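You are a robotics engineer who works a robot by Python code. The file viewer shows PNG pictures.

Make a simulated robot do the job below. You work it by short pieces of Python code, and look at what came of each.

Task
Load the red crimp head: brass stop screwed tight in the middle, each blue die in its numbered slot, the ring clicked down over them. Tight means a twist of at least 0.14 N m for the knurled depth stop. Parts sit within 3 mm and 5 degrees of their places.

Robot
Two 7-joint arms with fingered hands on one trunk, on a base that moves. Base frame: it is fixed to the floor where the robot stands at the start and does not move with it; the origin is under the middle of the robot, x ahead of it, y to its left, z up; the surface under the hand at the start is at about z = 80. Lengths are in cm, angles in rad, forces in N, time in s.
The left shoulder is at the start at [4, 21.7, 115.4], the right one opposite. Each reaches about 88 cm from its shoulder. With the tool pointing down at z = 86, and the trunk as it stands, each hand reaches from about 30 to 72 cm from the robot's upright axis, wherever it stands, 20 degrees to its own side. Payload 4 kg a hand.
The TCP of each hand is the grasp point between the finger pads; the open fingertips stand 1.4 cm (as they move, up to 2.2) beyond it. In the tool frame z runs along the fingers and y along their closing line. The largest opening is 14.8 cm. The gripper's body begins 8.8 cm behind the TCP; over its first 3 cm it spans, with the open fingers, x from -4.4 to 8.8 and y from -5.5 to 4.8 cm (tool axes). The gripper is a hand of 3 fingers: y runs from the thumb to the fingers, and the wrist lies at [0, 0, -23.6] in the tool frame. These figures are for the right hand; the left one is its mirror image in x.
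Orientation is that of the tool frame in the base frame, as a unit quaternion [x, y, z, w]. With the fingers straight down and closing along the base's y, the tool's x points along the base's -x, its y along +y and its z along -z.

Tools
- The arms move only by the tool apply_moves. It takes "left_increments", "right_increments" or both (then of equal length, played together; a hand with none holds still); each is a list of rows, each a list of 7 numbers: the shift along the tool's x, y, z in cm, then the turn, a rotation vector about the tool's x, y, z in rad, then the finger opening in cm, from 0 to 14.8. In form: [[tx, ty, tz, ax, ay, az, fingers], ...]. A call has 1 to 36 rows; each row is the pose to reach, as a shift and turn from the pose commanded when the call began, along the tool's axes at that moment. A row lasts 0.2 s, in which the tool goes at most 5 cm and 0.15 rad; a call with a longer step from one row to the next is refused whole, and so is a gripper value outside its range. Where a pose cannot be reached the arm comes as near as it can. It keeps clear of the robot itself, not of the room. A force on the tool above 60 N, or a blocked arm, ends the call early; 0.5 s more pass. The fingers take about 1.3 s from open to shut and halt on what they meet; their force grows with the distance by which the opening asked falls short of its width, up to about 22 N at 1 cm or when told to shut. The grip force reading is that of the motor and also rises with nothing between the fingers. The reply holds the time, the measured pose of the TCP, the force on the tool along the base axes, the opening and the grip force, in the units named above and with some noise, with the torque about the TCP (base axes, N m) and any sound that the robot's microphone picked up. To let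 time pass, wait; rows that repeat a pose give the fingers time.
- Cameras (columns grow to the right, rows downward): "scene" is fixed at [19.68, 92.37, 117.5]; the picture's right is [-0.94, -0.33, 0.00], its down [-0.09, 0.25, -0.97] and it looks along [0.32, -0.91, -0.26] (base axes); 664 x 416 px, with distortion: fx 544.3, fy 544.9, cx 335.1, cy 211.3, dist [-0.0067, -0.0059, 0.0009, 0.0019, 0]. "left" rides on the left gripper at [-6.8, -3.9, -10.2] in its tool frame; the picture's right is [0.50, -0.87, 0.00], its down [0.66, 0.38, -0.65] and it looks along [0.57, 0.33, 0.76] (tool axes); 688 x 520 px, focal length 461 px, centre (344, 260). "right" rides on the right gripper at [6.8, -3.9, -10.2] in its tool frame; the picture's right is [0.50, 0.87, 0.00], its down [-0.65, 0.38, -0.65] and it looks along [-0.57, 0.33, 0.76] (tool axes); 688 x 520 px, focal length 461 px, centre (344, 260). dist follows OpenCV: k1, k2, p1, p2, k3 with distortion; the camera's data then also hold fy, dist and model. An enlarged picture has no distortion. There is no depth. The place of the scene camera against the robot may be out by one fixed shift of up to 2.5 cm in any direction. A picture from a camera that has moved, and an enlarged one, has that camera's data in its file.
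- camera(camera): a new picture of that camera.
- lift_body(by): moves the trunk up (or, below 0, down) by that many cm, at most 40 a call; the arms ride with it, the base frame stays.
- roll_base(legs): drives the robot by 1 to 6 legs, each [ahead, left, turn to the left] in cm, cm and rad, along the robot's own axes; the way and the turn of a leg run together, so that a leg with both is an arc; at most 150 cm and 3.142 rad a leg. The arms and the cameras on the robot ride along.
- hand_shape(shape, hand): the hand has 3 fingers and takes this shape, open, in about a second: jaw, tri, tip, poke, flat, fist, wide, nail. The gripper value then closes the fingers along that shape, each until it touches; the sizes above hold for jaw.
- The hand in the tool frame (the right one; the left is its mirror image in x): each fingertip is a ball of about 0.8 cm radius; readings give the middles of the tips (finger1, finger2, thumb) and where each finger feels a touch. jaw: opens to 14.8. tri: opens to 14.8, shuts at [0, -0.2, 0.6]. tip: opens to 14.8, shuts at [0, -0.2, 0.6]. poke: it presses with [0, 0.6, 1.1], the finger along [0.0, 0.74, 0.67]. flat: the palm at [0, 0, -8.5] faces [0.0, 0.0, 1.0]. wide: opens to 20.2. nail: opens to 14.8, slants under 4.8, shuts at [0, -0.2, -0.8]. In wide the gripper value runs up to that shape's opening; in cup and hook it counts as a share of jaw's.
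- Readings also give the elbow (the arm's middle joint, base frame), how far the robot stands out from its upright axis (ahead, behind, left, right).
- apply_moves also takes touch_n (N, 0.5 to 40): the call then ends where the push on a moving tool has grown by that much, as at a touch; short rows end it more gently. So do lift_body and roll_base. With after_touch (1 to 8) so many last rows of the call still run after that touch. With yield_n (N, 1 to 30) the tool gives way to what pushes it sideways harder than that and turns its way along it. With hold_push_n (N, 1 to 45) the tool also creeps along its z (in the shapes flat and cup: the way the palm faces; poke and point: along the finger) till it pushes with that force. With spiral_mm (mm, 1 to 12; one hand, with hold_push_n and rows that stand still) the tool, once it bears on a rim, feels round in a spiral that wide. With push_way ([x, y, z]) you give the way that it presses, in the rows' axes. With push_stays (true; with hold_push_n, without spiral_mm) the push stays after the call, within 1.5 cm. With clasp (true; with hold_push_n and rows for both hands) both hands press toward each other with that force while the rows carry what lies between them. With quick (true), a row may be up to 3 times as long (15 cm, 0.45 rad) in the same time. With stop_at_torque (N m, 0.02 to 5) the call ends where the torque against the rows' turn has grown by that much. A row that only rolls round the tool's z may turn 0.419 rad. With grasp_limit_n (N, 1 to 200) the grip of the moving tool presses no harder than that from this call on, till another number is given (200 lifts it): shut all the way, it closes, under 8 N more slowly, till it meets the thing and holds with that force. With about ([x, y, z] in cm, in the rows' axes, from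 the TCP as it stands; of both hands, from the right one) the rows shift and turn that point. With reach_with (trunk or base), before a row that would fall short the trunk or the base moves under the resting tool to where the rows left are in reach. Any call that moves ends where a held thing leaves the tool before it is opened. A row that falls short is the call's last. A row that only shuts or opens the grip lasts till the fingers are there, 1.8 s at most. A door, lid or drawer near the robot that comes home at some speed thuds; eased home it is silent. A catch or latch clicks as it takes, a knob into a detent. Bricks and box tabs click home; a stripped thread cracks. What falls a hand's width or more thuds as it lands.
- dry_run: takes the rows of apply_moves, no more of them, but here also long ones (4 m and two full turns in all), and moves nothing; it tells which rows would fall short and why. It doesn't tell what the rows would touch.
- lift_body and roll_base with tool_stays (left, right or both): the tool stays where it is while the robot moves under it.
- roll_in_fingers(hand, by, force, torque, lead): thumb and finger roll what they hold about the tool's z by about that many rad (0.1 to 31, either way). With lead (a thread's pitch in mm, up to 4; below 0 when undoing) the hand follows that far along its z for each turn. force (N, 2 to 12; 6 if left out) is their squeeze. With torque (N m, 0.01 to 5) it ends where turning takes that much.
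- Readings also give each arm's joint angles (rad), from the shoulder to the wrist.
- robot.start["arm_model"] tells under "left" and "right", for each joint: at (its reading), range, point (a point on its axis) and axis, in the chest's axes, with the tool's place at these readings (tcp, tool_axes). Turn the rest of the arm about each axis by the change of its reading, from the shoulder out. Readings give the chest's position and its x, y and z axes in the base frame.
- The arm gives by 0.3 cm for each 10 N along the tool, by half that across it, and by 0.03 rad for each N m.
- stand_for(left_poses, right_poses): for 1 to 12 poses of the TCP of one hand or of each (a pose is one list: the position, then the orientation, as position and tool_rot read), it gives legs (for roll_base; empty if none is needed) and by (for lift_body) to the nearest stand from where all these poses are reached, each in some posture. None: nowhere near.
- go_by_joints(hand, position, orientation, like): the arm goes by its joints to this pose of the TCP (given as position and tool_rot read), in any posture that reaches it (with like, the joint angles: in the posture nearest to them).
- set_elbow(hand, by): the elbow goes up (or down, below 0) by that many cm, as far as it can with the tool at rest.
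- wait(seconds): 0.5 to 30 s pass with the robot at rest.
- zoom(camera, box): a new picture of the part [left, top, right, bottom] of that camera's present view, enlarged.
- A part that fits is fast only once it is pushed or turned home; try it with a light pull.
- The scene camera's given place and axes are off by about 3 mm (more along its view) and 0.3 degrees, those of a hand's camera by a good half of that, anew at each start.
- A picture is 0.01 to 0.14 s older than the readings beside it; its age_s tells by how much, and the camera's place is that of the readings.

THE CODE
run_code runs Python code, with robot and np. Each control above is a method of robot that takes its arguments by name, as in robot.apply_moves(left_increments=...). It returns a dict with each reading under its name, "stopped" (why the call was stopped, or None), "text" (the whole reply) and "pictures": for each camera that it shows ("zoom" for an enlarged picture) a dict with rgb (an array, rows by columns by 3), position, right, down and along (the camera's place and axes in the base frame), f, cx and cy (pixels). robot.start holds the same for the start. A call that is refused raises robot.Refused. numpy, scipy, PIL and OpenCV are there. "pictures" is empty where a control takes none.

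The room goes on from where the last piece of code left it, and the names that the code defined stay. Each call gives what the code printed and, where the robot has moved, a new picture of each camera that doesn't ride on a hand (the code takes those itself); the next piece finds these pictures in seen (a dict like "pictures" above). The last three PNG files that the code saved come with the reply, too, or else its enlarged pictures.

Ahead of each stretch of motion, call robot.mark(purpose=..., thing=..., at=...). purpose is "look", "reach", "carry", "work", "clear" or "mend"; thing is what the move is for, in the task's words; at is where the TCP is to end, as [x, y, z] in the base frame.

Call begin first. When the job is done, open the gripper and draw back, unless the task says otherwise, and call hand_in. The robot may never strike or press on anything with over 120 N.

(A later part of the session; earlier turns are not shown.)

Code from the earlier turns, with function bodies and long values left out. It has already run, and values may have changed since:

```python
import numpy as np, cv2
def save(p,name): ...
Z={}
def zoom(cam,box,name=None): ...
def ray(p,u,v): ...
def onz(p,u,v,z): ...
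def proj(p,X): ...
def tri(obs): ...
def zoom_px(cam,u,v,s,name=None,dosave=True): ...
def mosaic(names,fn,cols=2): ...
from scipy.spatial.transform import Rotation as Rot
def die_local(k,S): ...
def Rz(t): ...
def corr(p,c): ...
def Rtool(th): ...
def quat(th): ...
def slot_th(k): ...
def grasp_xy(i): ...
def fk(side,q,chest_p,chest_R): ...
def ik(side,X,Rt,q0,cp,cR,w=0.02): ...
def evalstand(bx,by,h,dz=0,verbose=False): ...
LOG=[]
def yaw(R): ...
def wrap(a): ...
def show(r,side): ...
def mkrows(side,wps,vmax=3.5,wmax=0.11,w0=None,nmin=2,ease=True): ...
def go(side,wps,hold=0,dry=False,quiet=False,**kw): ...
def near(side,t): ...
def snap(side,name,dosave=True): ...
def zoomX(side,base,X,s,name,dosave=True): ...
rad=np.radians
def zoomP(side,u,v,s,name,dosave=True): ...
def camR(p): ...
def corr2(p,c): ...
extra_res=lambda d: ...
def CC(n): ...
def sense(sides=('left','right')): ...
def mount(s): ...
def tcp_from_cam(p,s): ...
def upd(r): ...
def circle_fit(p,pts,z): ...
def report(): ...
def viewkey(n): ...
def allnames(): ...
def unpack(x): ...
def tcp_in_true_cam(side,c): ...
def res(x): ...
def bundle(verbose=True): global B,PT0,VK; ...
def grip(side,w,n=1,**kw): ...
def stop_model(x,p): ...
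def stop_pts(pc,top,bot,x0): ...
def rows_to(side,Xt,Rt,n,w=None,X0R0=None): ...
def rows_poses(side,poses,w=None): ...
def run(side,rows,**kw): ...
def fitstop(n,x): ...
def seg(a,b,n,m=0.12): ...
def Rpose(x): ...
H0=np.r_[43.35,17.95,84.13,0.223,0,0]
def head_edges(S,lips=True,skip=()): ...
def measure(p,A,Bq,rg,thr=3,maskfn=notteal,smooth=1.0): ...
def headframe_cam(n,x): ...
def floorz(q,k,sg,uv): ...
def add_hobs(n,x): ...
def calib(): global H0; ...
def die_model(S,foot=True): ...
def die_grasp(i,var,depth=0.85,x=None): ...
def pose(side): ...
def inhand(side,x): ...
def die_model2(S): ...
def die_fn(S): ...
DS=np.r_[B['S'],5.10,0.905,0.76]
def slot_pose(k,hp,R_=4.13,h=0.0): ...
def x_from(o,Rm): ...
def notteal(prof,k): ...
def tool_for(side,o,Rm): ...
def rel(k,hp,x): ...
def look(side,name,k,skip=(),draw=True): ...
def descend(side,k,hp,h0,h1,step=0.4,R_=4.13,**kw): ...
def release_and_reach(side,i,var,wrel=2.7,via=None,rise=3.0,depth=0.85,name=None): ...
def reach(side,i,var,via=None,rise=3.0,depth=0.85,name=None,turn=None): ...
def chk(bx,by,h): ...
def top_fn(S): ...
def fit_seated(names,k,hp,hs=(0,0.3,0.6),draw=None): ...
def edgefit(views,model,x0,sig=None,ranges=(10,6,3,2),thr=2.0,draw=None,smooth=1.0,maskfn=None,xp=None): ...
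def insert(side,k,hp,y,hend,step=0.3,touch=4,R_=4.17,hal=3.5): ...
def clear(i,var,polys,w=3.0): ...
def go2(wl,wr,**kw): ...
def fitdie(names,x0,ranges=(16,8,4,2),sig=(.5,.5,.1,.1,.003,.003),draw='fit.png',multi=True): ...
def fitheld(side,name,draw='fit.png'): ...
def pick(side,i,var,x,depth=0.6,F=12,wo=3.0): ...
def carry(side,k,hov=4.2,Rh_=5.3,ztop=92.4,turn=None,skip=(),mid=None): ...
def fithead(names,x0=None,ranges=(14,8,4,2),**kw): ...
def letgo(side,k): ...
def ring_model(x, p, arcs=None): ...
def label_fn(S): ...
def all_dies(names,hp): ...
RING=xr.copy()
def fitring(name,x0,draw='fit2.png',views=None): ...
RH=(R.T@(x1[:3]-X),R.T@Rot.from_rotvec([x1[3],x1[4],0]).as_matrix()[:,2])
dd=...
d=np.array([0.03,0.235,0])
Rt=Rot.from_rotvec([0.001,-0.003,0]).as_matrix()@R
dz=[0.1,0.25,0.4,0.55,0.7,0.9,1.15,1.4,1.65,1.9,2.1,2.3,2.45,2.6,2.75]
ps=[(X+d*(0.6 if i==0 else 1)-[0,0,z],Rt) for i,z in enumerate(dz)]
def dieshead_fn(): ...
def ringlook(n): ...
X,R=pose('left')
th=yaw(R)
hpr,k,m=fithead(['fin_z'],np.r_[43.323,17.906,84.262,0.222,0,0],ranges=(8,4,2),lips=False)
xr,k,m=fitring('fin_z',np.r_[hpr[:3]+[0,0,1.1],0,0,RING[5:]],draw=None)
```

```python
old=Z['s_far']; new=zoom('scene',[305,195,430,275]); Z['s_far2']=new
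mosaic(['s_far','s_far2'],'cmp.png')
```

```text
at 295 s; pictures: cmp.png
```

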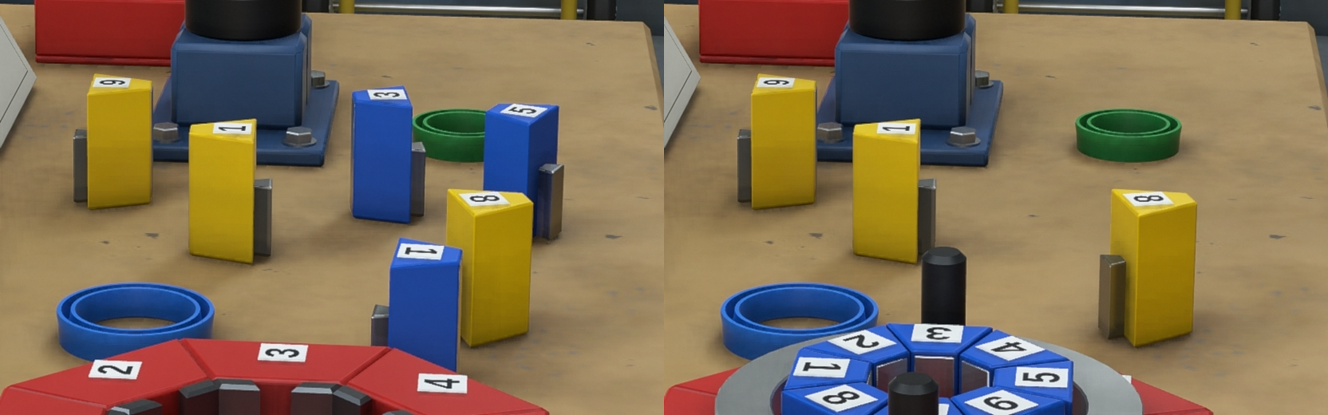

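Request:
hand_in()

```text
Handed in.
```

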